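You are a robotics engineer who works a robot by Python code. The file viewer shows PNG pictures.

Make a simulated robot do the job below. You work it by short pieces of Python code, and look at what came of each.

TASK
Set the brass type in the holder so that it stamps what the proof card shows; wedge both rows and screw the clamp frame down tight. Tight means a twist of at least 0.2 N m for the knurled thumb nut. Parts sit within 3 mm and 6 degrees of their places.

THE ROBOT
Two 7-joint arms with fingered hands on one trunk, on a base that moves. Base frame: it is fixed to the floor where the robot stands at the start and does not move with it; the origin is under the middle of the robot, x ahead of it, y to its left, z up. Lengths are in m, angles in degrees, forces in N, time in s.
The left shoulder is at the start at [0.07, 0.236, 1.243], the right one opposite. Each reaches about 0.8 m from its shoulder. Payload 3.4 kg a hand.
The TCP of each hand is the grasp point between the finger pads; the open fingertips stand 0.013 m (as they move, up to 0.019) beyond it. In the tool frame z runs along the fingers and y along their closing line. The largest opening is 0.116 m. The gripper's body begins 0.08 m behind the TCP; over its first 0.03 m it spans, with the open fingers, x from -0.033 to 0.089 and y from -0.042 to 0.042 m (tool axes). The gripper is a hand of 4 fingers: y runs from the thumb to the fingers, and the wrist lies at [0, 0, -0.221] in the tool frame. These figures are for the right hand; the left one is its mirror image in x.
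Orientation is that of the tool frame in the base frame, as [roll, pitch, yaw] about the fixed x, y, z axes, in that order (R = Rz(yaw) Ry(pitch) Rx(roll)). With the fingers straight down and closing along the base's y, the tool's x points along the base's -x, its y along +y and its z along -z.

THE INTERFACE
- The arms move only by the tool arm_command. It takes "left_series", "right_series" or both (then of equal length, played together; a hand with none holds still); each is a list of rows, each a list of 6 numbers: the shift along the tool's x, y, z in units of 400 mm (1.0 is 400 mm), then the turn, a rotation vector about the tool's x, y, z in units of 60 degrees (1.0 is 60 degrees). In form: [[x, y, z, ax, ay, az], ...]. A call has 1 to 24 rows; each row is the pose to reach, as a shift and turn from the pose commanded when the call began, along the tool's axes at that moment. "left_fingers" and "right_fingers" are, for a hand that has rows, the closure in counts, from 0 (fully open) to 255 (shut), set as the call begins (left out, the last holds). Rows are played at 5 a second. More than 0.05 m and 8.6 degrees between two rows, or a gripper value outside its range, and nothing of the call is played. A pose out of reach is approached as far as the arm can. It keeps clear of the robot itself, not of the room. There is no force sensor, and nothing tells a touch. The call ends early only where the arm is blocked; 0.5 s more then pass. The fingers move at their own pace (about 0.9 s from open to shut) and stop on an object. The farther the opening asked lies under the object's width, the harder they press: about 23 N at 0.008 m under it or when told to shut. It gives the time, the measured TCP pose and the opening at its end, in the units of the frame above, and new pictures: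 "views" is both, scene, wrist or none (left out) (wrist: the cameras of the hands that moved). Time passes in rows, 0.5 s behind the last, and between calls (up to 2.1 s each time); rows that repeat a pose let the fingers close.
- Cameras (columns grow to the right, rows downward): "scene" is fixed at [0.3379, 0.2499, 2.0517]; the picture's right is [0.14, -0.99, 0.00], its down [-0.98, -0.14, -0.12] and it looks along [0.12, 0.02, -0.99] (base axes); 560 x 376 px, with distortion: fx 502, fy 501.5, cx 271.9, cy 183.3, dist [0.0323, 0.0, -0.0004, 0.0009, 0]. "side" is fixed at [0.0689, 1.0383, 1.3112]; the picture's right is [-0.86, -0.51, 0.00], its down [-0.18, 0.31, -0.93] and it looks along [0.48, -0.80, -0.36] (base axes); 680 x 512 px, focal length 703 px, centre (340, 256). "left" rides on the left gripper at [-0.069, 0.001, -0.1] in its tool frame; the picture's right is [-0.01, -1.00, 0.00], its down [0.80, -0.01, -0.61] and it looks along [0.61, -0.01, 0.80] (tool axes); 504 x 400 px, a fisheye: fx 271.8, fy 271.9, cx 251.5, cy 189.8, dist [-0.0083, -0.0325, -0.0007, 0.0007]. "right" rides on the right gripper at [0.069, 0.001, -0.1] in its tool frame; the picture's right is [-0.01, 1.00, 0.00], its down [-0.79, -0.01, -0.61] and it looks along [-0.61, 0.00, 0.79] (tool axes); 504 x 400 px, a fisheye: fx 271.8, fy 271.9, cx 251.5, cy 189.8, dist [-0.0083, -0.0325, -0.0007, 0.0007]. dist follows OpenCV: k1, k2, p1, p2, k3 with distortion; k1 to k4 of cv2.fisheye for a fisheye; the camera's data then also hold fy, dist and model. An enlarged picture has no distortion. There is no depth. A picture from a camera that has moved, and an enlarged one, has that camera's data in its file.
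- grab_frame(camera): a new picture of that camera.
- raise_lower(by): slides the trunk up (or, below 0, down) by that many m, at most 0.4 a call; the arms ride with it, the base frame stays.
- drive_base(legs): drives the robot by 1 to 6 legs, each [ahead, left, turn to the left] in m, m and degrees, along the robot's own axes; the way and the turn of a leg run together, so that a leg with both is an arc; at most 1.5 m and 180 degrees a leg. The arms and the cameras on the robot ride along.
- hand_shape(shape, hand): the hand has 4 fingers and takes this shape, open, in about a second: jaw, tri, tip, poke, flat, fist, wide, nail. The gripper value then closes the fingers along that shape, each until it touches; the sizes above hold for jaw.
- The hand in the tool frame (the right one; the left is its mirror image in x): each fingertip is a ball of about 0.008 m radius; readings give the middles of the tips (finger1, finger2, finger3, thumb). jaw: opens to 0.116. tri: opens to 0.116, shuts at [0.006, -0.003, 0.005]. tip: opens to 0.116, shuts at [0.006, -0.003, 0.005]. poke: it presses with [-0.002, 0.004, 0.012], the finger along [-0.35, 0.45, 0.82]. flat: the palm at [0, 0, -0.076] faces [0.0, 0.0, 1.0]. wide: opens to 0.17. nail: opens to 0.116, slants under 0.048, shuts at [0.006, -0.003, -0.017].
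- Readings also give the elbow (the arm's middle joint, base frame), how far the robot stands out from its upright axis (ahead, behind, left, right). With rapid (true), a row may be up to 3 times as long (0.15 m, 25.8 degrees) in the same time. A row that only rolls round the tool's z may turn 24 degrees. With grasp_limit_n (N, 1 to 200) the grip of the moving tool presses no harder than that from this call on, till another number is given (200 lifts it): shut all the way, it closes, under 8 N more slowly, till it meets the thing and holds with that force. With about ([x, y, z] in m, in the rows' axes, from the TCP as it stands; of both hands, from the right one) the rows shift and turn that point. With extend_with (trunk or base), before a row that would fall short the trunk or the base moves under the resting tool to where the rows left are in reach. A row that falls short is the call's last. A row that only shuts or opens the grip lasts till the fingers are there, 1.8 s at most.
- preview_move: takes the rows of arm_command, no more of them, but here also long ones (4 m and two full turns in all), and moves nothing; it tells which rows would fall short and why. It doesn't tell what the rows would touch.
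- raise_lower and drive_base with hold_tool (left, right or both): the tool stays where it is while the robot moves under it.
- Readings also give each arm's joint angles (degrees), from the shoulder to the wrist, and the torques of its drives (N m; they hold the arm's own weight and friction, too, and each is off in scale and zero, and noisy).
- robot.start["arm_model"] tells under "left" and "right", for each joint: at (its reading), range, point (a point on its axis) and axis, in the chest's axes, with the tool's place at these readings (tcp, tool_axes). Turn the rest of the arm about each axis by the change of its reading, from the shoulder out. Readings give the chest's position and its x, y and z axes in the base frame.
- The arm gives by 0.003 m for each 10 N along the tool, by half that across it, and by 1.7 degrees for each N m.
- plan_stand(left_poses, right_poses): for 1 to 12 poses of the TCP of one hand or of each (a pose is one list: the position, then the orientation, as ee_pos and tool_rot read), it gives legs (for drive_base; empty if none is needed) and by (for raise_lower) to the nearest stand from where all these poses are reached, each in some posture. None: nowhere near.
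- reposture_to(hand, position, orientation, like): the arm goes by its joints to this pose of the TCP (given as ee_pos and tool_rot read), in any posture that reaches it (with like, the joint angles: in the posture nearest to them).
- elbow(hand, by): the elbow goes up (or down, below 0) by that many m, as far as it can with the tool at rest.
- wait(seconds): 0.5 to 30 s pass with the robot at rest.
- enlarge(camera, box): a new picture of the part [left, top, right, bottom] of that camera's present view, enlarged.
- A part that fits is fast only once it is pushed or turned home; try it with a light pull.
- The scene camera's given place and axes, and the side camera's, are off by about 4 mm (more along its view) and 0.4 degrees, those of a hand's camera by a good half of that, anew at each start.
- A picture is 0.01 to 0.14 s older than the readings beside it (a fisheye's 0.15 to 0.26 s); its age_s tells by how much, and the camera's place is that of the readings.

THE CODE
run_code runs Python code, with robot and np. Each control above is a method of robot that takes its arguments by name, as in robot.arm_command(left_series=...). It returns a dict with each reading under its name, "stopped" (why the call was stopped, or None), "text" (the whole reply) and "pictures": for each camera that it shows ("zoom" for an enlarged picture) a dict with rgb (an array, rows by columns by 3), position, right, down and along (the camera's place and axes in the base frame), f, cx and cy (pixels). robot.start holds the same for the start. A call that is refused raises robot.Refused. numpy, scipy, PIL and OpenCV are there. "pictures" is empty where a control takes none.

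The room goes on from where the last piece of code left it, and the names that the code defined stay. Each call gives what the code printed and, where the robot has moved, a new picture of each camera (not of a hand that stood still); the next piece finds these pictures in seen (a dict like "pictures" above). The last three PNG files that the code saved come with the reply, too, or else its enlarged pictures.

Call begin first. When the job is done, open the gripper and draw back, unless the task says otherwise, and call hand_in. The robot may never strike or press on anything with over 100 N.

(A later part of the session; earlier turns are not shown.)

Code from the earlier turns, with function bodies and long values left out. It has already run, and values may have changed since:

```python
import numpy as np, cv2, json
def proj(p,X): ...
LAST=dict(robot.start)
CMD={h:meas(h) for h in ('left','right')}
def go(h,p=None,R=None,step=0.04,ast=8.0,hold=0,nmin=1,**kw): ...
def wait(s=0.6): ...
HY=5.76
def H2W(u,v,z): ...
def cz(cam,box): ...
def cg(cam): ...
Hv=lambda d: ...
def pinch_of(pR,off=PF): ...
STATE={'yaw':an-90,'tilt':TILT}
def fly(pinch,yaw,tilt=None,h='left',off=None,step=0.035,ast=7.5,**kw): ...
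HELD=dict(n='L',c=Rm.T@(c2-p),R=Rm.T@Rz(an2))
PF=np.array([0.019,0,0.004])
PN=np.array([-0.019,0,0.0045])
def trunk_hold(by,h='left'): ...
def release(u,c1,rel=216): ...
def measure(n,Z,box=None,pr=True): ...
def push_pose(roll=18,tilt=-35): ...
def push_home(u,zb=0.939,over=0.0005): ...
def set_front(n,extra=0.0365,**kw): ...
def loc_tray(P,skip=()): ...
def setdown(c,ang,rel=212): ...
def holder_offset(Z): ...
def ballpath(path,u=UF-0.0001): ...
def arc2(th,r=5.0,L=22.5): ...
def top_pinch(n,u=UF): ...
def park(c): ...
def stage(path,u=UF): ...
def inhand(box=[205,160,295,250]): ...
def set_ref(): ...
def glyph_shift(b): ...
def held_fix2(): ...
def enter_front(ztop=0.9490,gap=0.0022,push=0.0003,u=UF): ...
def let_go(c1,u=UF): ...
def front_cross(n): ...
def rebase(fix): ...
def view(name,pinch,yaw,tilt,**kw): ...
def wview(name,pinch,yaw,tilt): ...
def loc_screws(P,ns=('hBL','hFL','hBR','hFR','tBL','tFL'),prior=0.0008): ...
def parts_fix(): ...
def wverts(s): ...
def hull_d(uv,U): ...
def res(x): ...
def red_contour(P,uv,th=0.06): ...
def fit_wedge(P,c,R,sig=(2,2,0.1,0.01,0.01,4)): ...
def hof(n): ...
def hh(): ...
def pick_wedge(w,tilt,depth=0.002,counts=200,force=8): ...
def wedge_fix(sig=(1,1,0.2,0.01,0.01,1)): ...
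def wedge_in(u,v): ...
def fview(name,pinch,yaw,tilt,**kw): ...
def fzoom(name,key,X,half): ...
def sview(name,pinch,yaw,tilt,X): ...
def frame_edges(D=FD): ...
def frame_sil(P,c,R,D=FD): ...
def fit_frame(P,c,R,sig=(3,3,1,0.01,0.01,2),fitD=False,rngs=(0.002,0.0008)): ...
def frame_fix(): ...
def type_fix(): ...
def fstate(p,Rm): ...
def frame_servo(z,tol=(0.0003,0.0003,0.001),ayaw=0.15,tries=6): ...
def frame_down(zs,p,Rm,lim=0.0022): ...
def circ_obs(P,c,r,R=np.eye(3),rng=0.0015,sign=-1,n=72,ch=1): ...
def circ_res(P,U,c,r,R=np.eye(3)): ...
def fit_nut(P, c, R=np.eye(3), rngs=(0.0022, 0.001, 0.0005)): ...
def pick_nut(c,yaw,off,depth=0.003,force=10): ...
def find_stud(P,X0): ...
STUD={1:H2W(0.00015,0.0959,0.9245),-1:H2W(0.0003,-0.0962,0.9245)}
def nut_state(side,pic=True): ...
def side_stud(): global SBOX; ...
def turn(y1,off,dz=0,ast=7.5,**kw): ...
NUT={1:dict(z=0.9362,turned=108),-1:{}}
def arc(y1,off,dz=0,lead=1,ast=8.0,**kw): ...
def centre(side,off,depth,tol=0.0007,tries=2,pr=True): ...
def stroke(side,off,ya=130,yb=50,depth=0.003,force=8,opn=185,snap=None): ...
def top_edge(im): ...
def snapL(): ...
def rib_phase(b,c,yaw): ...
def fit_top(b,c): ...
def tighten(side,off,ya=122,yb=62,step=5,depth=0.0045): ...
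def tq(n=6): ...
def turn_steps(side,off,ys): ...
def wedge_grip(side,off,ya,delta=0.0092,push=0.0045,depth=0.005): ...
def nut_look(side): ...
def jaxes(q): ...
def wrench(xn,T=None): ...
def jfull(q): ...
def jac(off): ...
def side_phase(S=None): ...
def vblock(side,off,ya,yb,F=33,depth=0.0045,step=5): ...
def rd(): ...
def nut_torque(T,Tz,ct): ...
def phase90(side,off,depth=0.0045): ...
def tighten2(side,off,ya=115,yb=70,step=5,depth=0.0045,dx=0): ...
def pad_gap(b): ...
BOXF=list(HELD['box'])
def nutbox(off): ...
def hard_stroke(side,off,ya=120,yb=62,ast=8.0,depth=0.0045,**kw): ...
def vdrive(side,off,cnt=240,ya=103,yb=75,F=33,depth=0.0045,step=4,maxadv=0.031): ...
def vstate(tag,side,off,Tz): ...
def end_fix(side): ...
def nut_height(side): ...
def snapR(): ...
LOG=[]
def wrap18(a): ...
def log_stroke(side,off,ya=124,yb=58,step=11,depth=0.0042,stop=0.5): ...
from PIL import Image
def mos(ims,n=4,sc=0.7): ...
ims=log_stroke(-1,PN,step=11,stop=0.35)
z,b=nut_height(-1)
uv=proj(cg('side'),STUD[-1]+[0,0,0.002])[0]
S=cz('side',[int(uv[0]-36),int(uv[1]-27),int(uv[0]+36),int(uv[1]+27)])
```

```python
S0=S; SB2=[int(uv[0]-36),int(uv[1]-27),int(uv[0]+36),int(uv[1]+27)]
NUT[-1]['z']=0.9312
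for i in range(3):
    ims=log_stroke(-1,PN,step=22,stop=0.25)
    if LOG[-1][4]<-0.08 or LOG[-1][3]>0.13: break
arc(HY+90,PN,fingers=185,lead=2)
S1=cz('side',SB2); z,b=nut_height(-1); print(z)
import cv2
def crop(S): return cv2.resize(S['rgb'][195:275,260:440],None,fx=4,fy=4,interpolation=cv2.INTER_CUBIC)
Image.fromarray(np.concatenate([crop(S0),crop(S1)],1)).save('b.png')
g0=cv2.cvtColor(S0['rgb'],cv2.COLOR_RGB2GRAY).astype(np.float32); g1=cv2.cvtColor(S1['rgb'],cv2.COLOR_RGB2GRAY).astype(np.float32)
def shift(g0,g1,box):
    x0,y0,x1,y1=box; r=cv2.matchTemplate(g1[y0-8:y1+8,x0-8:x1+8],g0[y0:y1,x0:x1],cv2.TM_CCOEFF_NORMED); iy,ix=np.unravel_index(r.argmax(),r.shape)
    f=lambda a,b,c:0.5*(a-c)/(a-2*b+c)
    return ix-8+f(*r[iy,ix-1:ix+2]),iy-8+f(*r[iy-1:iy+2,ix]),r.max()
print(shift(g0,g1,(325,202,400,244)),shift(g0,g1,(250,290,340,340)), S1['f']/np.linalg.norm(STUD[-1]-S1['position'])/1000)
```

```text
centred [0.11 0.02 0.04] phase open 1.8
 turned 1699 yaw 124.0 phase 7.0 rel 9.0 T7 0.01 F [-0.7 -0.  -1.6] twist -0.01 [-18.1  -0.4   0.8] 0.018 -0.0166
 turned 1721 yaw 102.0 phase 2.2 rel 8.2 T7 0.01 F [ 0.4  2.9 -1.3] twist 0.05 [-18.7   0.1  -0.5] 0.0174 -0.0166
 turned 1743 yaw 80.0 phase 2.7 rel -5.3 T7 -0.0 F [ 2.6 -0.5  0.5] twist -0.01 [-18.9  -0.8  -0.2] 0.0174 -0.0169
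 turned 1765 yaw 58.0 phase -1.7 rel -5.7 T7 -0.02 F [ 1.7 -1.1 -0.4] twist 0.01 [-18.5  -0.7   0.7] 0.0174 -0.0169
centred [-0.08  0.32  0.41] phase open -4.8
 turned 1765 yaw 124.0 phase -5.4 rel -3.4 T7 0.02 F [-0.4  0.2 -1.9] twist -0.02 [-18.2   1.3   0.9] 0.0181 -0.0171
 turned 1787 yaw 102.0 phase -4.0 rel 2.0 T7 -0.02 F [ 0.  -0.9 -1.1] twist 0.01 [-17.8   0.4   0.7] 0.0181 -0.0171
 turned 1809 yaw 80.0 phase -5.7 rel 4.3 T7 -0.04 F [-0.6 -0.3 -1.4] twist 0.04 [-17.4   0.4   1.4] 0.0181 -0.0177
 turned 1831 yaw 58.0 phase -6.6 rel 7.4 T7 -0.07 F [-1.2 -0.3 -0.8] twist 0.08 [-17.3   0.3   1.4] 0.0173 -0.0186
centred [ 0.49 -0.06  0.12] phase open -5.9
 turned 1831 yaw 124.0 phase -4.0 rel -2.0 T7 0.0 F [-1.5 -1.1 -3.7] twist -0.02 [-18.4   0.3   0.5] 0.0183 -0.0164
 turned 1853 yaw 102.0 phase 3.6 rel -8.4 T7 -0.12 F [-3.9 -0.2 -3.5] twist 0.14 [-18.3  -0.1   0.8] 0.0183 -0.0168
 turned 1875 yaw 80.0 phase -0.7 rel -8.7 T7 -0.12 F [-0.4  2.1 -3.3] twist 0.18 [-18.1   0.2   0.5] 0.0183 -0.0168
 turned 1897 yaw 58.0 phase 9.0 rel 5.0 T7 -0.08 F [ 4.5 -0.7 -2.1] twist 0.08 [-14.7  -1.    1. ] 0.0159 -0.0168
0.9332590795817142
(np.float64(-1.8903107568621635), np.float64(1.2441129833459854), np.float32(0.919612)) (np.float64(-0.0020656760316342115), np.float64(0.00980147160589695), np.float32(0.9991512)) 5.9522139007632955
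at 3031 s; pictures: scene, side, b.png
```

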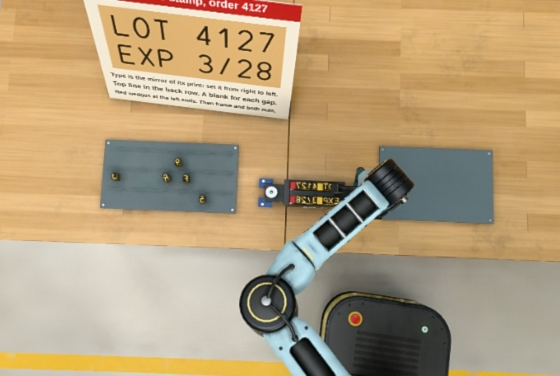

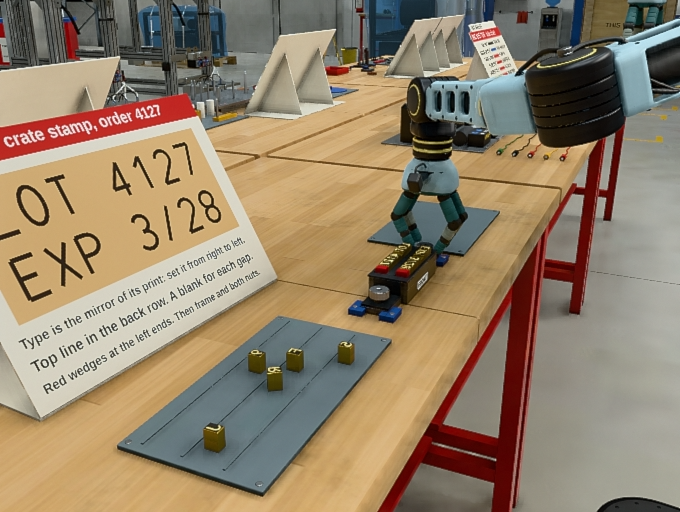

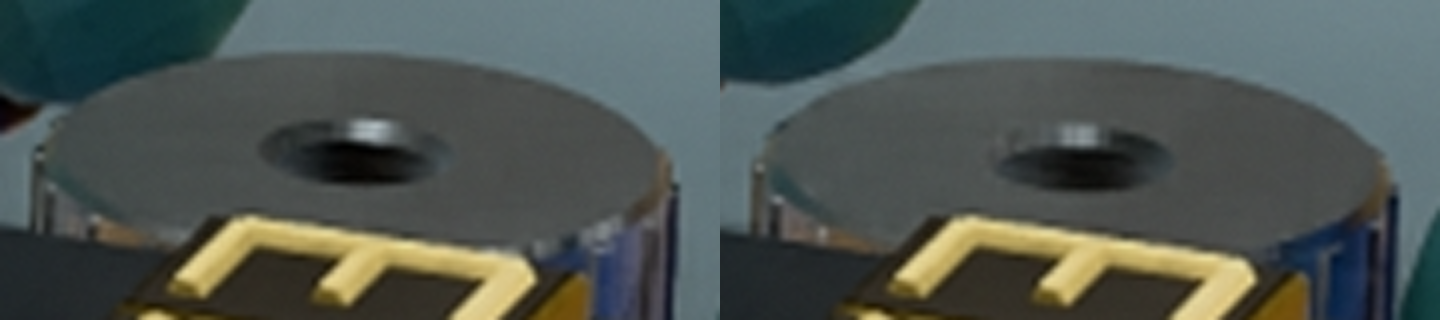

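```python
NUT[-1]['z']=0.9318
def snap90(side,off):
    arc(HY+90,off,fingers=185,lead=2); centre(side,off,0.0045,tol=0.0008,tries=3); b,c,ph,ct,yw=nut_look(side); return b,c,ph
P=[snap90(-1,PN)]; print(P[-1][2])
ims=log_stroke(-1,PN,ya=115,yb=70,step=5,depth=0.0045); 
P.append(snap90(-1,PN)); print(P[-1][2])
mos(ims+[p[0]['rgb'][20:440] for p in P])
```

```text
5.639311764833576
centred [ 0.12  0.23 -0.5 ] phase open 4.8
 turned 1897 yaw 115.0 phase 8.4 rel 1.4 T7 0.07 F [ 0.   0.7 -1.5] twist -0.08 [-18.9   0.1  -0.2] 0.0179 -0.0176
 turned 1902 yaw 110.0 phase 3.2 rel 1.2 T7 0.03 F [-1.2  2.2 -3.3] twist 0.01 [-19.9   1.2  -0.3] 0.0179 -0.0176
 turned 1907 yaw 105.0 phase 5.2 rel 8.2 T7 -0.08 F [ 1.1  1.6 -1. ] twist 0.12 [-18.5   0.3   0.2] 0.0179 -0.0176
 turned 1912 yaw 100.0 phase 3.8 rel -6.2 T7 -0.1 F [ 1.   1.2 -1.2] twist 0.14 [-18.8   0.5  -0.5] 0.0182 -0.0176
 turned 1917 yaw 95.0 phase 6.8 rel 1.8 T7 -0.16 F [ 1.2  1.4 -1.1] twist 0.22 [-19.5  -0.8  -0.8] 0.0173 -0.0176
 turned 1922 yaw 90.0 phase -0.6 rel -0.6 T7 -0.14 F [ 1.6  3.7 -3.6] twist 0.25 [-19.5  -0.2   0.6] 0.0173 -0.0176
 turned 1927 yaw 85.0 phase -4.9 rel 0.1 T7 -0.18 F [ 2.4  2.7 -3.5] twist 0.27 [-18.7  -0.1   0.6] 0.0173 -0.0168
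 turned 1932 yaw 80.0 phase 8.0 rel -0.0 T7 -0.17 F [ 2.3  4.5 -3.5] twist 0.3 [-19.   -0.7  -0.4] 0.0173 -0.0176
 turned 1937 yaw 75.0 phase 5.1 rel 2.1 T7 -0.18 F [ 1.7  3.5 -3.4] twist 0.29 [-17.7  -0.8   1.4] 0.0173 -0.0176
 turned 1942 yaw 70.0 phase 7.0 rel -9.0 T7 -0.05 F [ 7.2  2.5 -0.8] twist 0.09 [-15.8  -1.3   1.4] 0.0169 -0.0187
4.922053578076371
at 3066 s; pictures: scene, side, s.png
```

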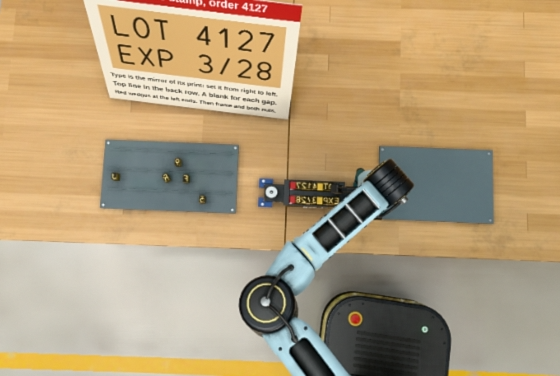

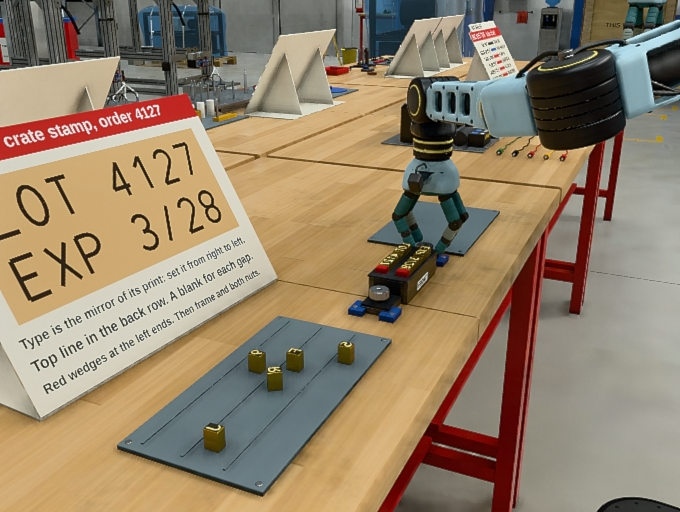

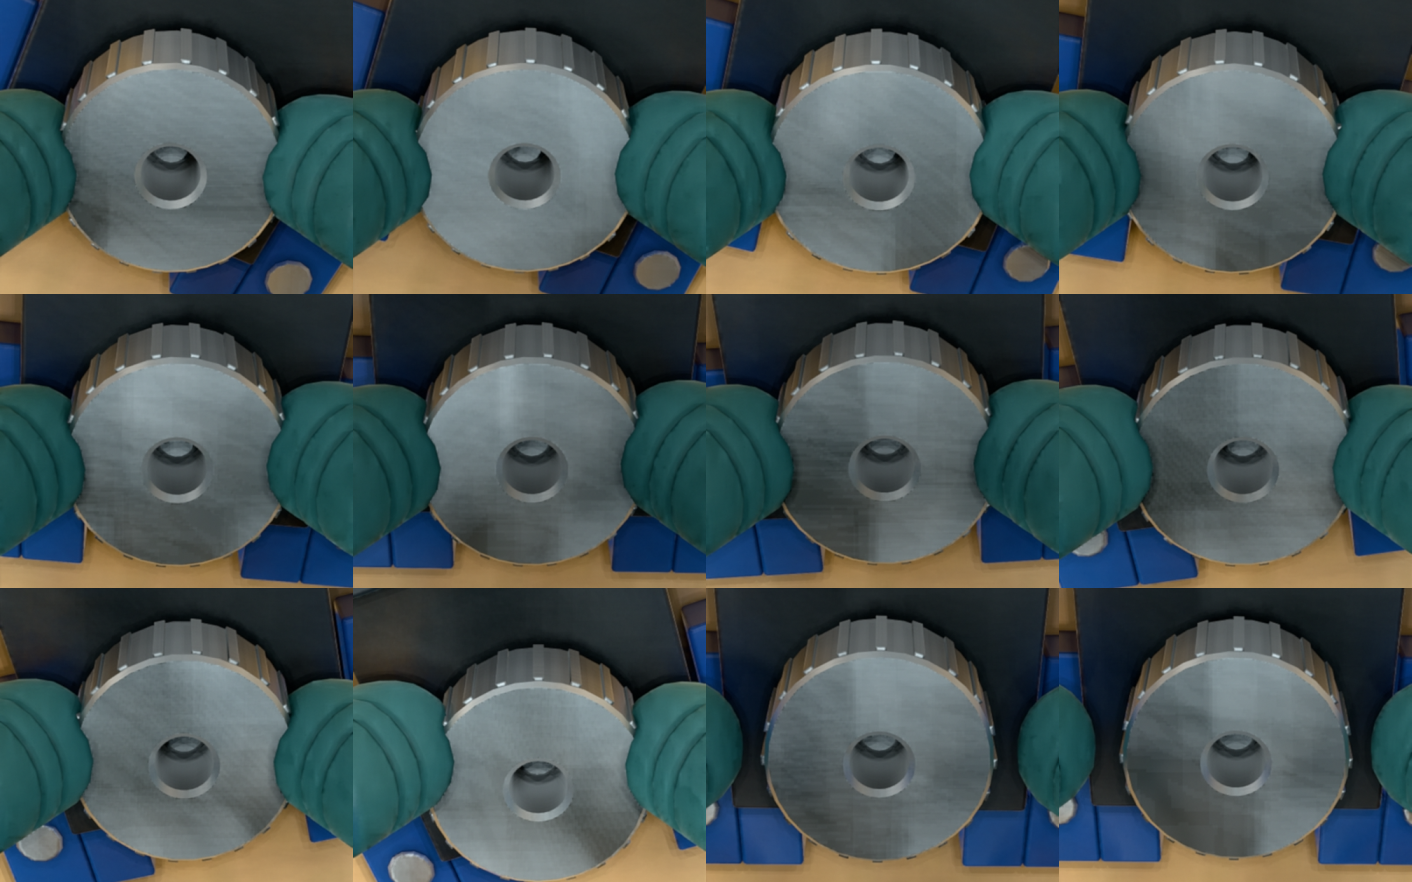

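```python
allims=[]
for ya in (112,110):
    ims=log_stroke(-1,PN,ya=ya,yb=ya-40,step=4,depth=0.0045); 
    P.append(snap90(-1,PN)); print('phase90',P[-1][2]); allims+=ims+[P[-1][0]['rgb'][20:440]]
mos([i[:260] for i in allims],n=6,sc=0.5)
```

```text
centred [ 0.17 -0.04  0.37] phase open 4.4
 turned 1942 yaw 112.0 phase 8.4 rel 4.4 T7 -0.03 F [-0.1 -0.6 -1.2] twist 0.03 [-19.5  -0.7  -0.5] 0.0174 -0.0166
 turned 1946 yaw 108.0 phase 4.0 rel 4.0 T7 -0.11 F [-0.9 -1.  -1.1] twist 0.12 [-18.7   0.1   0.5] 0.0174 -0.0166
 turned 1950 yaw 104.0 phase 3.6 rel 7.6 T7 -0.19 F [ 0.4 -0.5  0.4] twist 0.22 [-18.7   0.1   0.1] 0.0179 -0.0175
 turned 1954 yaw 100.0 phase 8.3 rel -1.7 T7 -0.07 F [ 6.2 -0.7 -0.4] twist 0.07 [-16.5  -0.7   0.3] 0.0171 -0.0175
 turned 1958 yaw 96.0 phase 4.8 rel -1.2 T7 -0.12 F [ 8.6 -2.1  1.2] twist 0.12 [-15.3   0.2   0.8] 0.0171 -0.0175
 turned 1962 yaw 92.0 phase 4.6 rel 2.6 T7 -0.19 F [10.3 -2.6  1.6] twist 0.2 [-16.    0.2  -0.8] 0.0167 -0.0176
 turned 1966 yaw 88.0 phase 4.4 rel 6.4 T7 -0.17 F [ 7.6 -2.6  1. ] twist 0.18 [-15.9   0.2  -0.6] 0.0175 -0.0169
 turned 1970 yaw 84.0 phase 4.1 rel -7.9 T7 -0.12 F [ 3.5 -1.4  0. ] twist 0.12 [-17.1   0.1   0.5] 0.0175 -0.0169
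 turned 1974 yaw 80.0 phase 4.5 rel -3.5 T7 -0.17 F [ 2.5 -2.9  0.2] twist 0.17 [-17.2   0.    1.1] 0.0175 -0.0169
 turned 1978 yaw 76.0 phase 7.9 rel 3.9 T7 -0.21 F [ 1.8 -2.2  1.8] twist 0.22 [-18.3  -1.    0.6] 0.0175 -0.0175
 turned 1982 yaw 72.0 phase 7.3 rel 7.3 T7 -0.22 F [ 1.  -2.7  2.5] twist 0.23 [-19.1  -1.2   0.4] 0.0169 -0.0177
phase90 4.29704331111148
centred [-0.48 -0.3  -0.13] phase open 2.8
 turned 1982 yaw 110.0 phase 2.8 rel 0.8 T7 -0.04 F [-0.5  0.6 -1.1] twist 0.07 [-18.4  -0.    0.7] 0.0168 -0.0179
 turned 1986 yaw 106.0 phase 2.8 rel 4.8 T7 -0.11 F [ 0.1  2.1 -1.6] twist 0.18 [-18.3  -0.2   1.1] 0.0168 -0.0181
 turned 1990 yaw 102.0 phase 5.7 rel -6.3 T7 -0.12 F [ 0.4  3.6 -1.7] twist 0.22 [-18.4  -1.    0.9] 0.0168 -0.0178
 turned 1994 yaw 98.0 phase 6.7 rel -1.3 T7 -0.04 F [5.5 0.8 0.1] twist 0.06 [-16.1  -1.3   1.1] 0.0168 -0.0178
 turned 1998 yaw 94.0 phase 3.9 rel -0.1 T7 -0.08 F [6.  0.7 0.1] twist 0.11 [-15.1  -0.3   0.4] 0.0168 -0.0183
 turned 2002 yaw 90.0 phase 3.8 rel 3.8 T7 -0.17 F [8.3 0.3 0.4] twist 0.21 [-15.   -0.4   0. ] 0.0154 -0.0189
 turned 2006 yaw 86.0 phase 3.2 rel 7.2 T7 -0.18 F [ 7.9 -1.3  2.6] twist 0.2 [-14.6  -0.5   1.1] 0.0166 -0.0189
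 turned 2010 yaw 82.0 phase 2.8 rel -7.2 T7 -0.12 F [ 4.8 -2.2  2.2] twist 0.11 [-17.4  -0.5  -0.9] 0.0166 -0.0189
 turned 2014 yaw 78.0 phase 3.7 rel -2.3 T7 -0.19 F [ 3.9 -1.5  1.7] twist 0.2 [-17.7  -0.7  -0.1] 0.0166 -0.0188
 turned 2018 yaw 74.0 phase 7.7 rel 5.7 T7 -0.08 F [ 6.2 -0.3  1.1] twist 0.08 [-15.6  -1.7  -0.2] 0.0158 -0.0188
 turned 2022 yaw 70.0 phase 4.4 rel 6.4 T7 -0.11 F [ 8.4 -1.4  2.2] twist 0.11 [-16.6  -0.8  -1.1] 0.0158 -0.0188
phase90 3.9148585614296643
at 3137 s; pictures: scene, side, s.png
```

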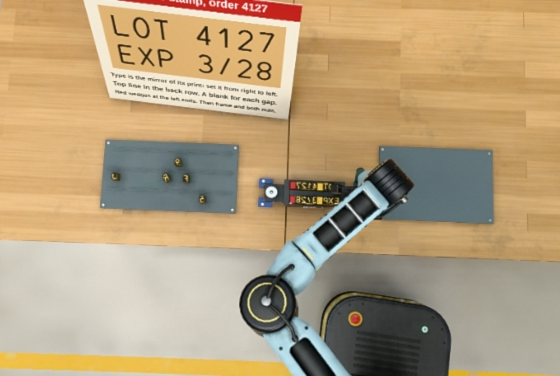

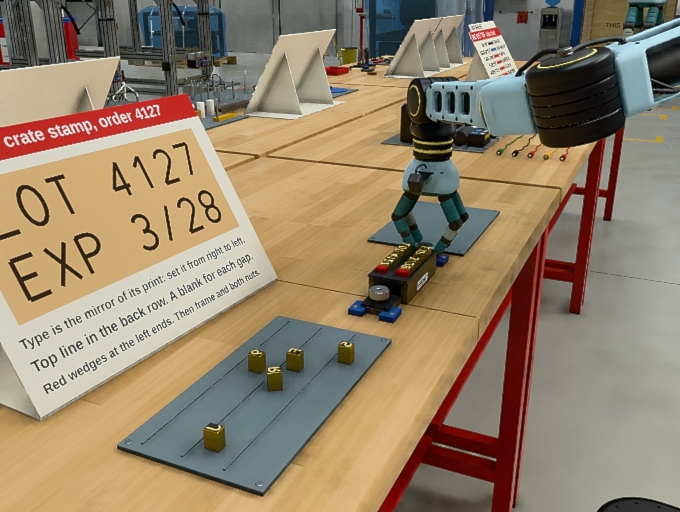

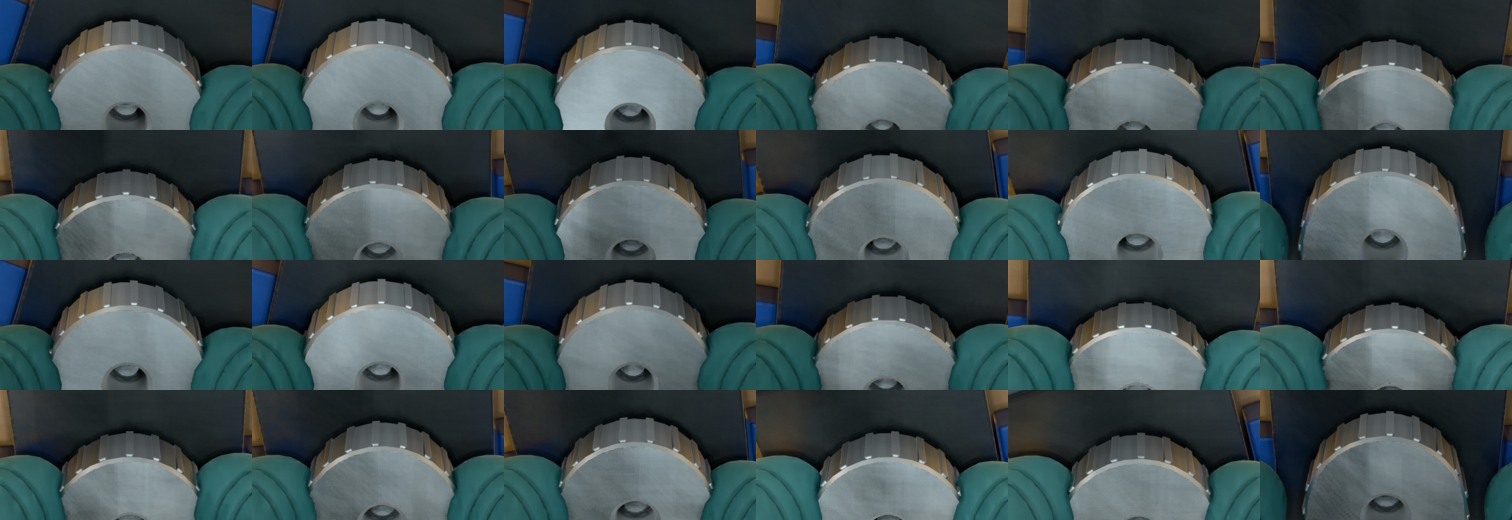

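```python
def bias_stroke(side,off,bx,ya=114,yb=84,step=2.5,depth=0.0045,by=0,pr=True):
    o=off+np.array([bx,by,0]); k=(1,2) if off[0]>0 else (0,3)
    arc(HY+ya,o,fingers=185,lead=2); e=centre(side,o,depth,tol=0.0004,tries=4)[0]; Tz=tq(5)
    go('left',fingers=255,grasp_limit_n=200,hold=3); out=[]
    for y in np.arange(ya,yb-0.1,-step):
        if y<ya: arc(HY+y,o,lead=0)
        T1=np.array(LAST['left_joint torques']); T=(T1+2*tq(2))/3; b,c,ph,ct,yw=nut_look(side); F,tn=nut_torque(T,Tz,ct); out.append((y,ph,T[6]-Tz[6],*F,tn,ct[0]*1e3,ct[1]*1e3))
    print('bias',bx,'centred',e); 
    if pr: print(np.round(out,2))
    return np.array(out)
np.set_printoptions(linewidth=150,suppress=True)
for bx in (-0.0008,-0.0016):
    o=bias_stroke(-1,PN,bx); P.append(snap90(-1,PN)); print('phase90',P[-1][2])
```

```text
bias -0.0008 centred [ 0.5   0.27 -0.14]
[[114.     5.6   -0.01   0.03   0.6   -0.86   0.03 -19.24   0.24]
 [111.5    2.33  -0.04   0.89   1.46   0.43   0.08 -19.13   0.78]
 [109.     2.79  -0.09   0.2    3.12   0.41   0.17 -20.62   0.78]
 [106.5    2.97  -0.14  -1.66   1.49  -1.44   0.2  -19.69   0.78]
 [104.     2.21  -0.22   0.21   1.37  -1.21   0.3  -19.62   0.7 ]
 [101.5    1.53  -0.23  -0.53   0.78   0.42   0.3  -19.69   0.68]
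 [ 99.    -1.74  -0.23  -1.31   1.13  -1.23   0.31 -18.55   0.61]
 [ 96.5   -1.8   -0.04  -4.19   0.92  -0.89   0.06 -21.36   0.25]
 [ 94.    -1.4   -0.04  -5.56   1.72  -2.15   0.08 -22.1    0.24]
 [ 91.5   -1.46  -0.06  -5.9    2.53  -2.62   0.13 -22.21   0.2 ]
 [ 89.    -1.66  -0.12  -7.92   2.39  -2.52   0.2  -22.46   0.16]
 [ 86.5    2.39  -0.13  -8.85   2.87  -2.61   0.23 -23.15  -0.69]
 [ 84.     2.61  -0.14  -8.12   2.32  -2.53   0.24 -23.44  -0.7 ]]
phase90 -1.3902001694738158
bias -0.0016 centred [-0.77  0.1   0.03]
[[114.    -2.24  -0.01  -1.25   0.26  -1.49   0.02 -19.76  -0.18]
 [111.5   -2.31  -0.03  -0.28   0.78  -1.04   0.05 -19.96  -0.21]
 [109.    -1.83  -0.1    0.77   0.7   -1.     0.13 -19.41  -0.43]
 [106.5   -1.62  -0.18   1.26  -1.06  -0.64   0.2  -19.16  -0.33]
 [104.    -1.99  -0.16   0.96   0.17  -1.41   0.2  -20.19  -0.3 ]
 [101.5   -2.62  -0.15   0.45   2.78  -1.75   0.24 -19.9   -0.69]
 [ 99.    -5.32  -0.19   1.7    2.28   1.03   0.29 -21.13   0.01]
 [ 96.5   -1.57  -0.12  -1.54  -0.54   0.81   0.14 -22.45  -1.06]
 [ 94.    -1.56  -0.08  -5.7   -2.03  -0.37   0.06 -22.65  -0.89]
 [ 91.5   -1.42  -0.1   -6.38   0.38  -1.97   0.14 -23.1   -1.04]
 [ 89.     2.58  -0.14  -6.57  -1.23  -1.06   0.15 -23.4   -1.79]
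 [ 86.5   -1.25  -0.15  -7.9    0.23  -1.36   0.21 -22.9   -1.05]
 [ 84.    -1.64  -0.19  -8.92  -0.74  -1.12   0.23 -23.76  -0.82]]
phase90 -1.535261938303667
at 3220 s; pictures: scene, side, 5789_zoom.png, 5792_zoom.png, 5794_zoom.png
```

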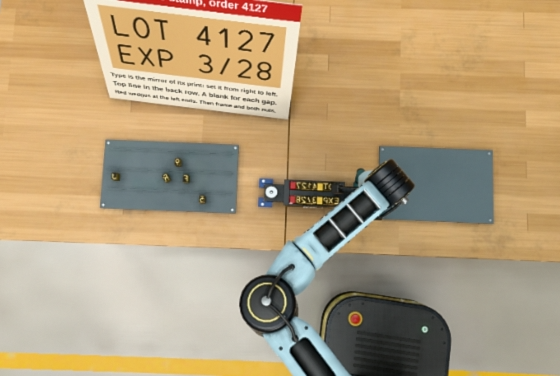

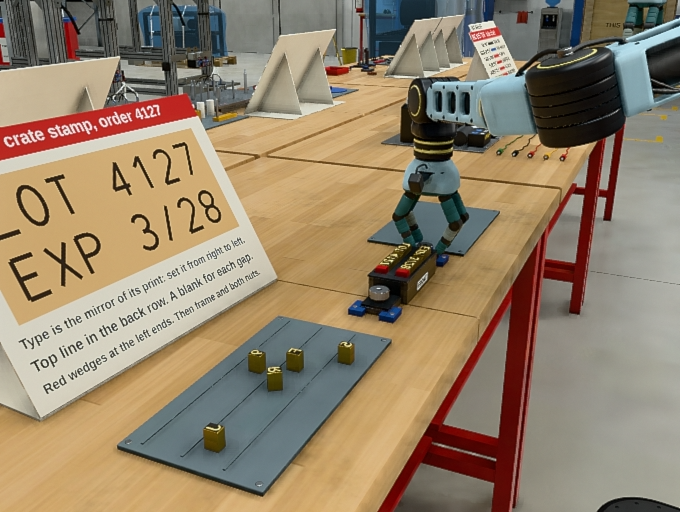

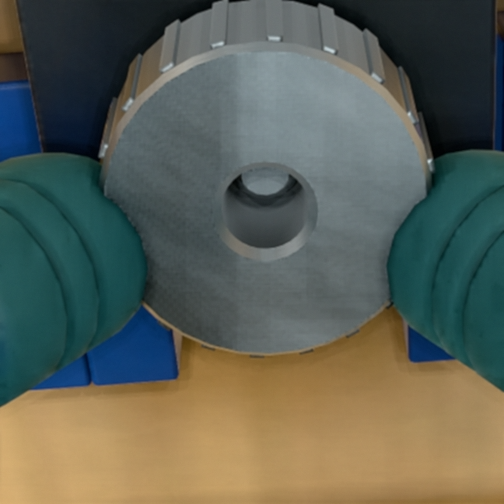

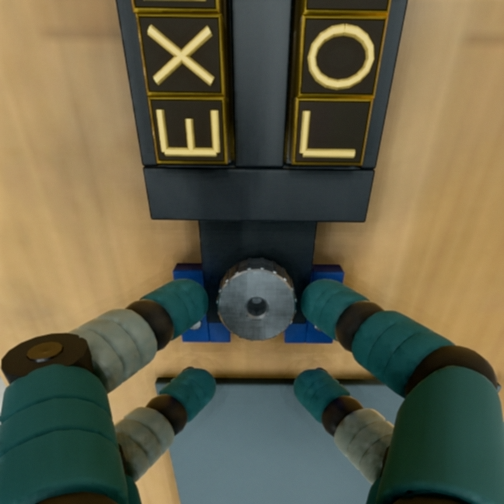

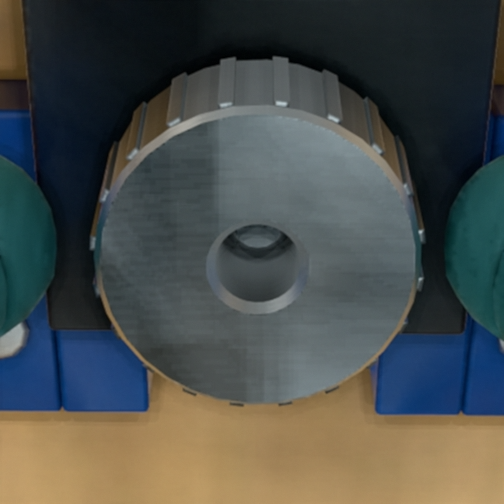

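```python
BOXN=HELD['box']
go('left',CMD['left'][0]+[0,0,0.06],step=0.015)
print(STATE, pinch_of(CMD['left'],PF))
fly(np.r_[STUD[1][:2],0.988],HY+90,0,off=PF)
HELD['box']=BOXF
p,Rm,Z,info=end_fix(1); print(info, Hv(p+Rm@PF-np.r_[STUD[1][:2],0.988]), Hv(p-CMD['left'][0]), LAST['left_joint angles'])
Image.fromarray(Z['rgb']).save('a.png')
```

```text
{'yaw': 95.76, 'tilt': 0} [0.4873 0.0365 0.9873]
{'n': 4, 'res': 0.12} [-3.47 -4.36  0.39] [-3.46 -4.38  0.46] [62.6, 76.8, -68.3, 86.6, -96.0, 84.7, 14.9]
at 3223 s; pictures: scene, left, side, a.png
```

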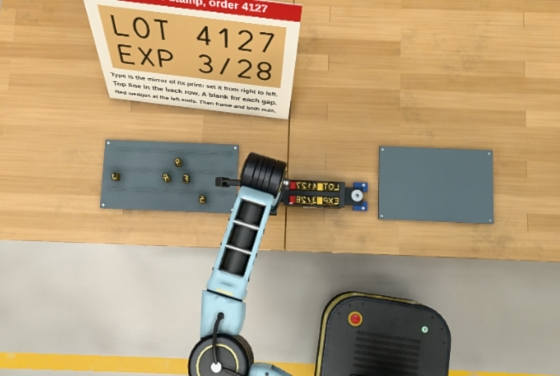

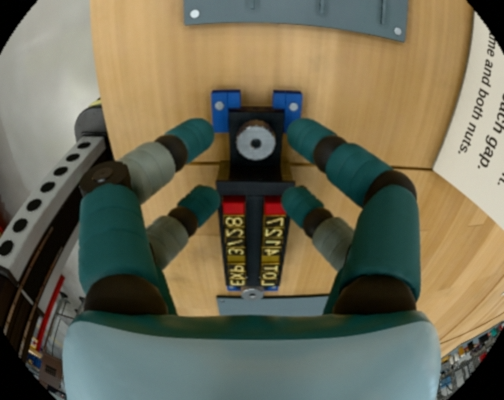

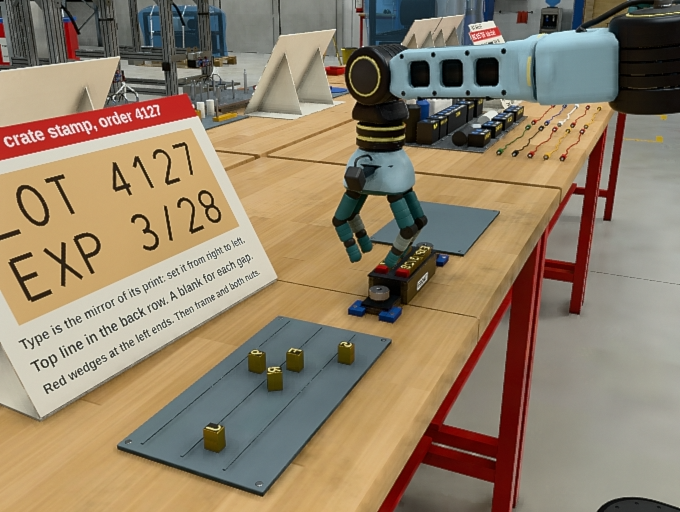

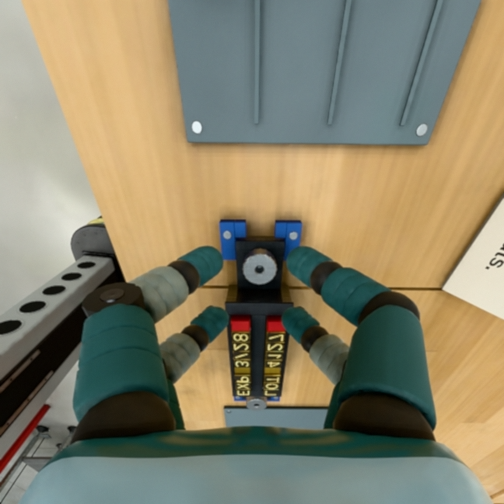

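```python
for zt in (0.988,0.95,0.9375):
    p,Rm,Z,info=end_fix(1); CMD['left']=(p.copy(),CMD['left'][1])
    fly(np.r_[STUD[1][:2],zt],HY+90,0,off=PF,step=0.012)
    p,Rm,Z,info=end_fix(1); e=p+Rm@PF-np.r_[STUD[1][:2],zt]; print(zt,info,Hv(e))
    assert np.abs(e).max()<0.003
go('left',CMD['left'][0]-e*[1,1,0]+[0,0,NUT[1]['z']-0.0045-(p+Rm@PF)[2]],step=0.005)
PL=[snap90(1,PF)]; print(PL[-1][2]); Image.fromarray(PL[-1][0]['rgb']).save('a.png')
```

```text
0.988 {'n': 4, 'res': 0.18} [ 0.19  1.77 -0.98]
0.95 {'n': 2, 'res': 0.05} [1.59 1.8  0.92]
0.9375 {'n': 2, 'res': 0.04} [ 1.84  0.69 -0.79]
4.305864257074493
at 3236 s; pictures: scene, left, side, a.png
```

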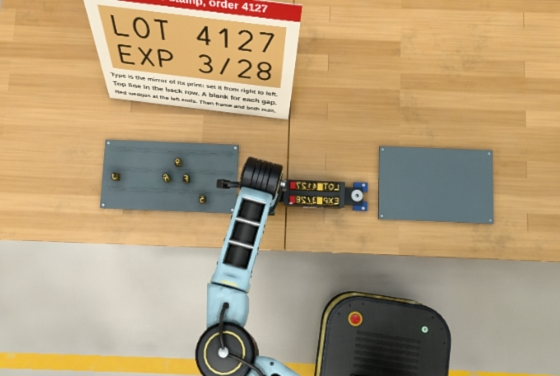

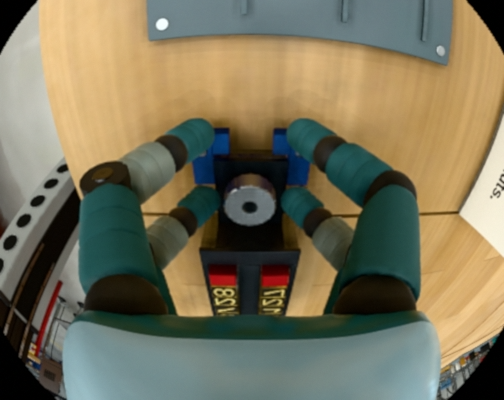

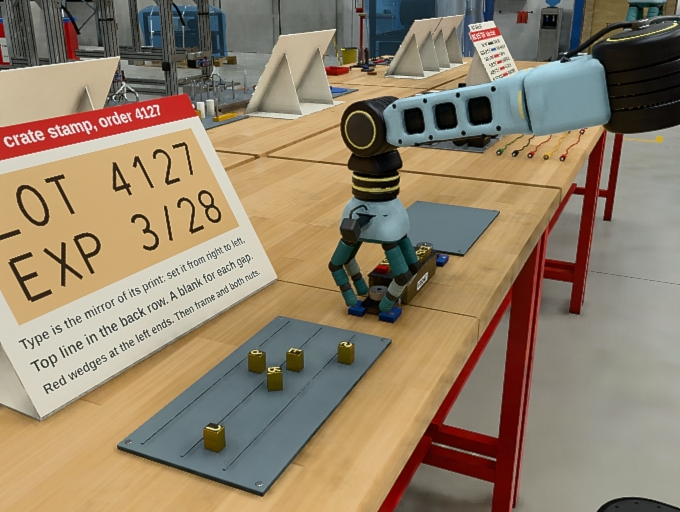

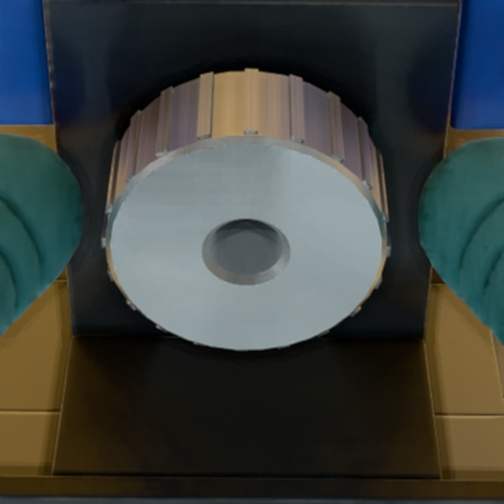

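```python
for bx in (0.0,):
    o=bias_stroke(1,PF,bx); PL.append(snap90(1,PF)); print('phase90',PL[-1][2])
Image.fromarray(PL[-1][0]['rgb']).save('a.png')
```

```text
bias 0.0 centred [ 0.12 -0.26  0.37]
[[114.     6.46  -0.03   1.66   0.2   -0.66   0.03  18.17   0.58]
 [111.5    6.32  -0.06   2.73   1.08  -0.38   0.06  19.7    0.43]
 [109.     3.32  -0.06   2.07   1.56  -0.03   0.05  19.     1.09]
 [106.5    6.44  -0.04   0.6   -0.46  -0.06   0.06  19.41   0.61]
 [104.     5.58  -0.05  -0.55   0.6   -0.9    0.05  18.98   0.5 ]
 [101.5    5.52  -0.11   0.97   2.25  -0.78   0.09  19.43   0.26]
 [ 99.     5.33  -0.07   0.55  -0.57  -0.34   0.1   18.95   0.46]
 [ 96.5    5.04  -0.12   0.18   0.9   -1.11   0.13  18.87   0.38]
 [ 94.     4.76  -0.09   0.05  -1.27  -2.39   0.14  21.15   0.44]
 [ 91.5    3.56  -0.18   0.65   0.39  -1.08   0.21  19.23   0.21]
 [ 89.     4.04  -0.15   1.1   -1.3    0.12   0.22  19.99   0.24]
 [ 86.5    8.86  -0.04   6.64  -0.34   0.7    0.05  22.14  -0.99]
 [ 84.     3.71  -0.07   6.75   1.08  -1.01   0.06  21.63  -0.07]]
phase90 3.917458027085165
at 3273 s; pictures: scene, side, a.png
```

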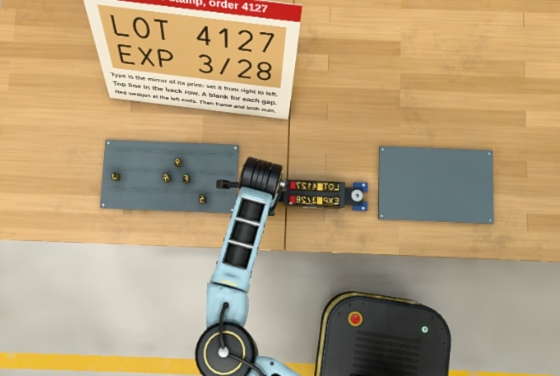

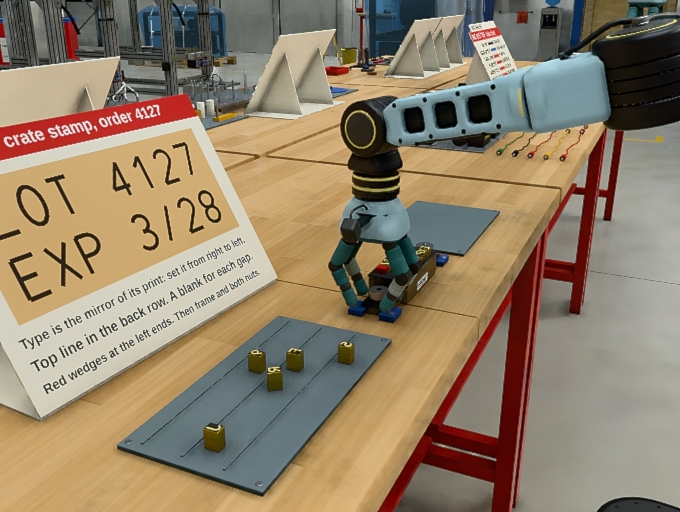

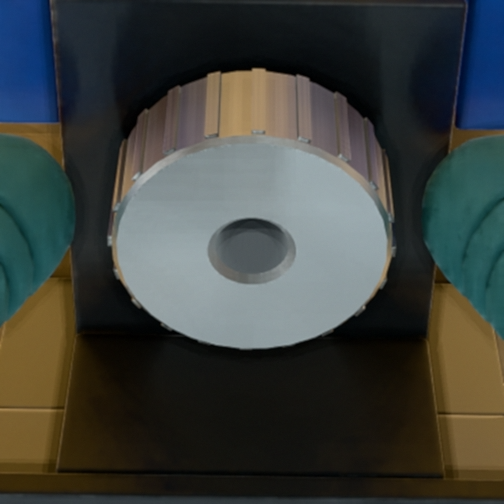

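```python
for bx in (-0.0007,-0.0014):
    o=bias_stroke(1,PF,bx,ya=101,yb=79,step=2); PL.append(snap90(1,PF)); print('phase90',PL[-1][2])
Image.fromarray(PL[-1][0]['rgb']).save('a.png')
```

```text
bias -0.0007 centred [-0.5  -0.08 -0.05]
[[101.     5.39   0.02  -0.31  -0.24  -0.89  -0.02  17.    -0.22]
 [ 99.     4.91  -0.02  -0.22  -1.7   -0.55   0.06  18.46  -0.07]
 [ 97.     4.15  -0.08  -0.45  -0.21  -0.76   0.1   18.94  -0.18]
 [ 95.     4.48  -0.09  -0.35  -1.51  -0.76   0.15  19.01  -0.07]
 [ 93.     4.11  -0.13   1.59  -1.36  -0.56   0.19  16.97  -0.04]
 [ 91.     3.32  -0.19  -0.14   0.39  -1.16   0.23  17.98  -0.17]
 [ 89.     3.34  -0.21   0.32   1.39  -1.36   0.24  17.78  -0.28]
 [ 87.     3.49  -0.19   1.4   -1.61  -0.19   0.27  17.14   0.03]
 [ 85.     3.65  -0.02  -4.51  -1.67  -1.33   0.05  14.85   0.25]
 [ 83.     3.57  -0.03  -5.43  -1.59  -1.27   0.06  15.12   0.28]
 [ 81.     3.42  -0.07  -6.75  -1.47  -0.69   0.1   15.46   0.16]
 [ 79.    -8.44  -0.11  -7.28  -1.54  -0.22   0.17  15.94  -1.03]]
phase90 3.973971857645971
bias -0.0014 centred [-0.11  0.06 -0.38]
[[101.     4.54   0.04  -0.43  -0.49  -0.67  -0.05  18.44   0.27]
 [ 99.     4.01  -0.03  -0.62   1.4   -1.25   0.01  17.36   0.2 ]
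 [ 97.     3.84  -0.08  -0.27   0.3    0.18   0.09  17.84   0.21]
 [ 95.     3.47  -0.11  -0.38   0.7   -0.71   0.12  16.64   0.21]
 [ 93.     3.32  -0.15  -0.41   0.46  -0.27   0.18  17.22   0.23]
 [ 91.     3.72  -0.15   0.05  -1.25   0.2    0.21  17.14   0.36]
 [ 89.     2.95  -0.15  -0.52   0.28  -1.12   0.18  17.65   0.25]
 [ 87.     3.56  -0.19  -0.21  -1.55  -0.28   0.27  18.7    0.33]
 [ 85.     2.6   -0.24   0.16   0.93  -0.91   0.29  18.29   0.14]
 [ 83.     3.14  -0.02   4.21   0.78  -0.49   0.01  20.35   0.03]
 [ 81.     2.71  -0.06   5.59   1.03  -0.57   0.05  20.02  -0.02]
 [ 79.     2.26  -0.08   6.16   0.63  -0.25   0.09  21.77  -0.01]]
phase90 3.0885035173006354
at 3362 s; pictures: scene, side, a.png
```

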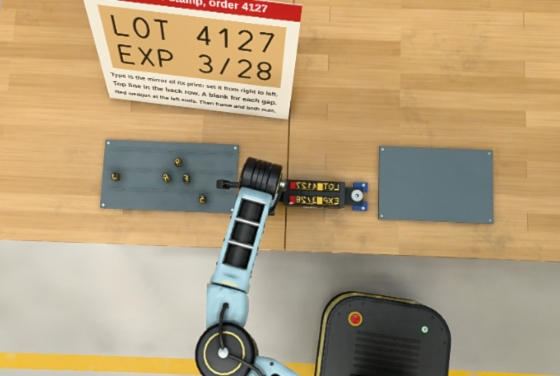

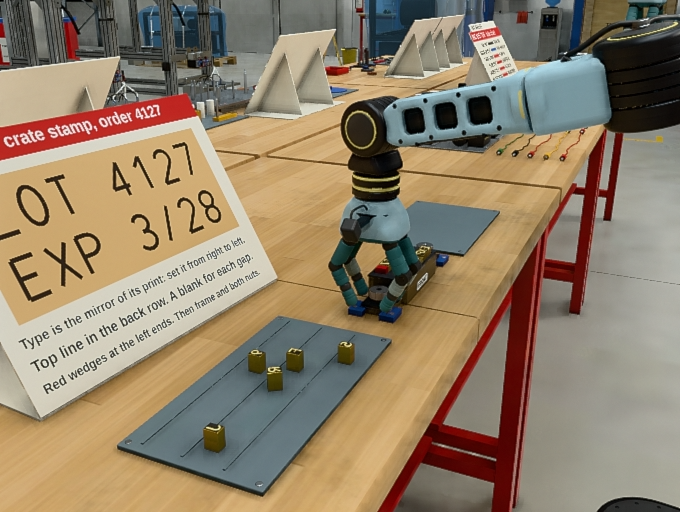

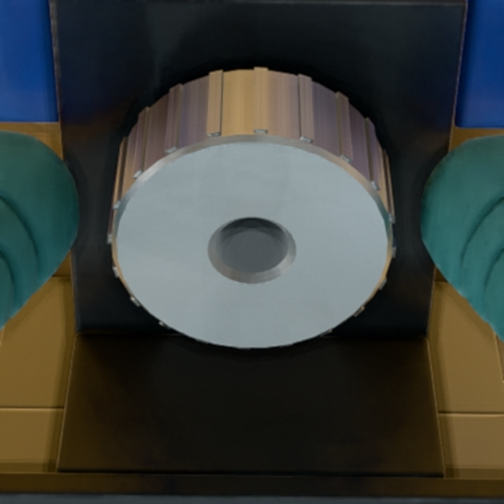

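```python
for bx in (-0.0012,-0.0011):
    o=bias_stroke(1,PF,bx,ya=98,yb=78,step=2); PL.append(snap90(1,PF)); print('phase90',PL[-1][2])
Image.fromarray(PL[-1][0]['rgb']).save('a.png')
```

```text
bias -0.0012 centred [-0.68 -0.51 -0.24]
[[98.    3.83  0.02 -0.22 -0.18 -0.77 -0.03 17.64 -0.4 ]
 [96.    3.7  -0.02  0.   -1.25 -0.39  0.05 16.45 -0.22]
 [94.    3.47 -0.07  0.08 -2.16  1.23  0.12 16.65 -0.18]
 [92.    2.29 -0.13 -0.02 -0.42 -0.93  0.17 17.2  -0.22]
 [90.    2.88 -0.16  1.63 -1.53 -0.04  0.22 16.93 -0.07]
 [88.    2.52 -0.17  0.19 -2.66  0.05  0.25 17.45 -0.01]
 [86.    2.64  0.01 -4.92 -2.74 -0.83  0.02 14.33  0.27]
 [84.    2.82 -0.02 -5.32 -2.23 -1.52  0.05 13.64  0.3 ]
 [82.    2.86 -0.05 -7.05 -2.24 -0.04  0.09 14.82  0.24]
 [80.    2.36 -0.07 -7.54 -2.78  0.69  0.12 13.01  0.33]
 [78.    2.2  -0.1  -6.97 -0.85 -0.36  0.13 13.56  0.36]]
phase90 2.695249448303442
bias -0.0011 centred [-0.14 -0.63 -1.2 ]
[[98.    2.76  0.01 -0.56  0.49 -1.46 -0.02 15.7   0.08]
 [96.    3.42 -0.03  0.   -1.33 -0.78  0.06 16.62  0.24]
 [94.    2.13 -0.06 -2.33 -2.26 -1.08  0.11 16.68  0.32]
 [92.    2.04 -0.18 -1.57  2.62  0.17  0.18 15.72 -0.05]
 [90.    1.89 -0.19  0.17  2.    1.33  0.21 16.74 -0.  ]
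 [88.    1.62 -0.22  1.42  1.41  2.13  0.25 17.41 -0.08]
 [86.    2.67 -0.04 -3.29  0.49  1.57  0.05 14.86 -0.38]
 [84.    2.4  -0.03 -3.74 -1.3   0.54  0.05 13.86 -0.34]
 [82.    2.6  -0.04 -3.91  0.5  -0.02  0.05 14.73 -0.63]
 [80.    1.07 -0.09 -5.07 -2.33  2.29  0.14 13.62 -0.17]
 [78.    2.32 -0.12 -7.2  -0.13  0.11  0.16 13.89 -0.54]]
phase90 2.464733522454056
at 3442 s; pictures: scene, side, a.png
```

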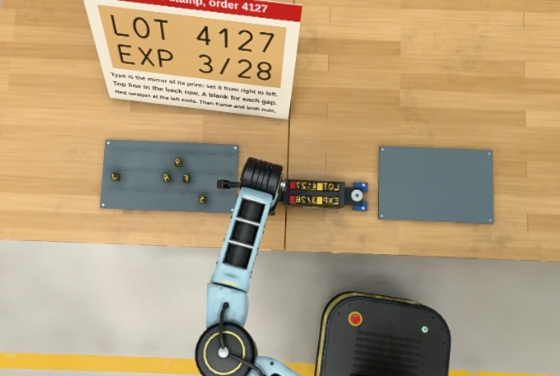

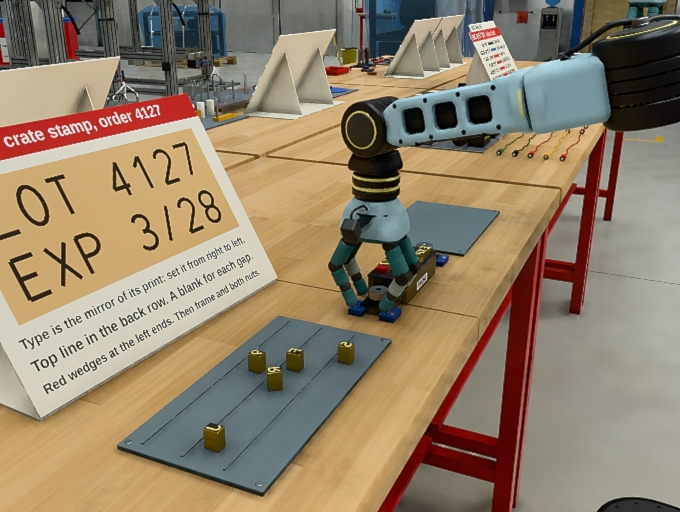

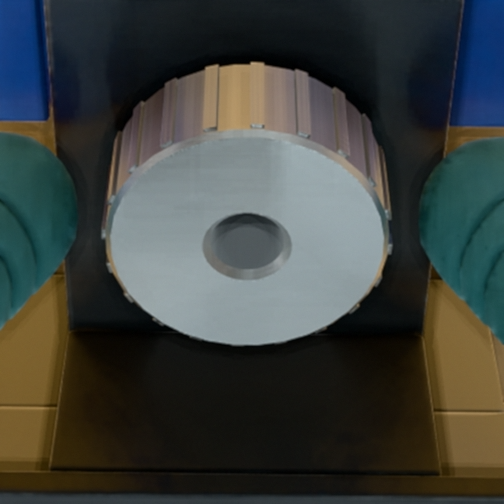

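```python
go('left',CMD['left'][0]+[0,0,0.075],step=0.015)
go('left',fingers=0,hold=3)
fly(H2W(0,-0.075,1.04) if False else np.r_[(STUD[1][:2]+STUD[-1][:2])/2+np.array([0.002,-0.02]),1.03],HY+90,0,off=PF)
wait(0.7)
Z=cz('left',[150,20,350,300]); Image.fromarray(Z['rgb']).save('a.png')
uv=proj(cg('side'),(STUD[1]+STUD[-1])/2)[0]
S=cz('side',[int(uv[0]-68),int(uv[1]-48),int(uv[0]+60),int(uv[1]+52)]); Image.fromarray(S['rgb']).save('b.png')
```

```text
at 3447 s; pictures: scene, left, side, a.png, b.png
```

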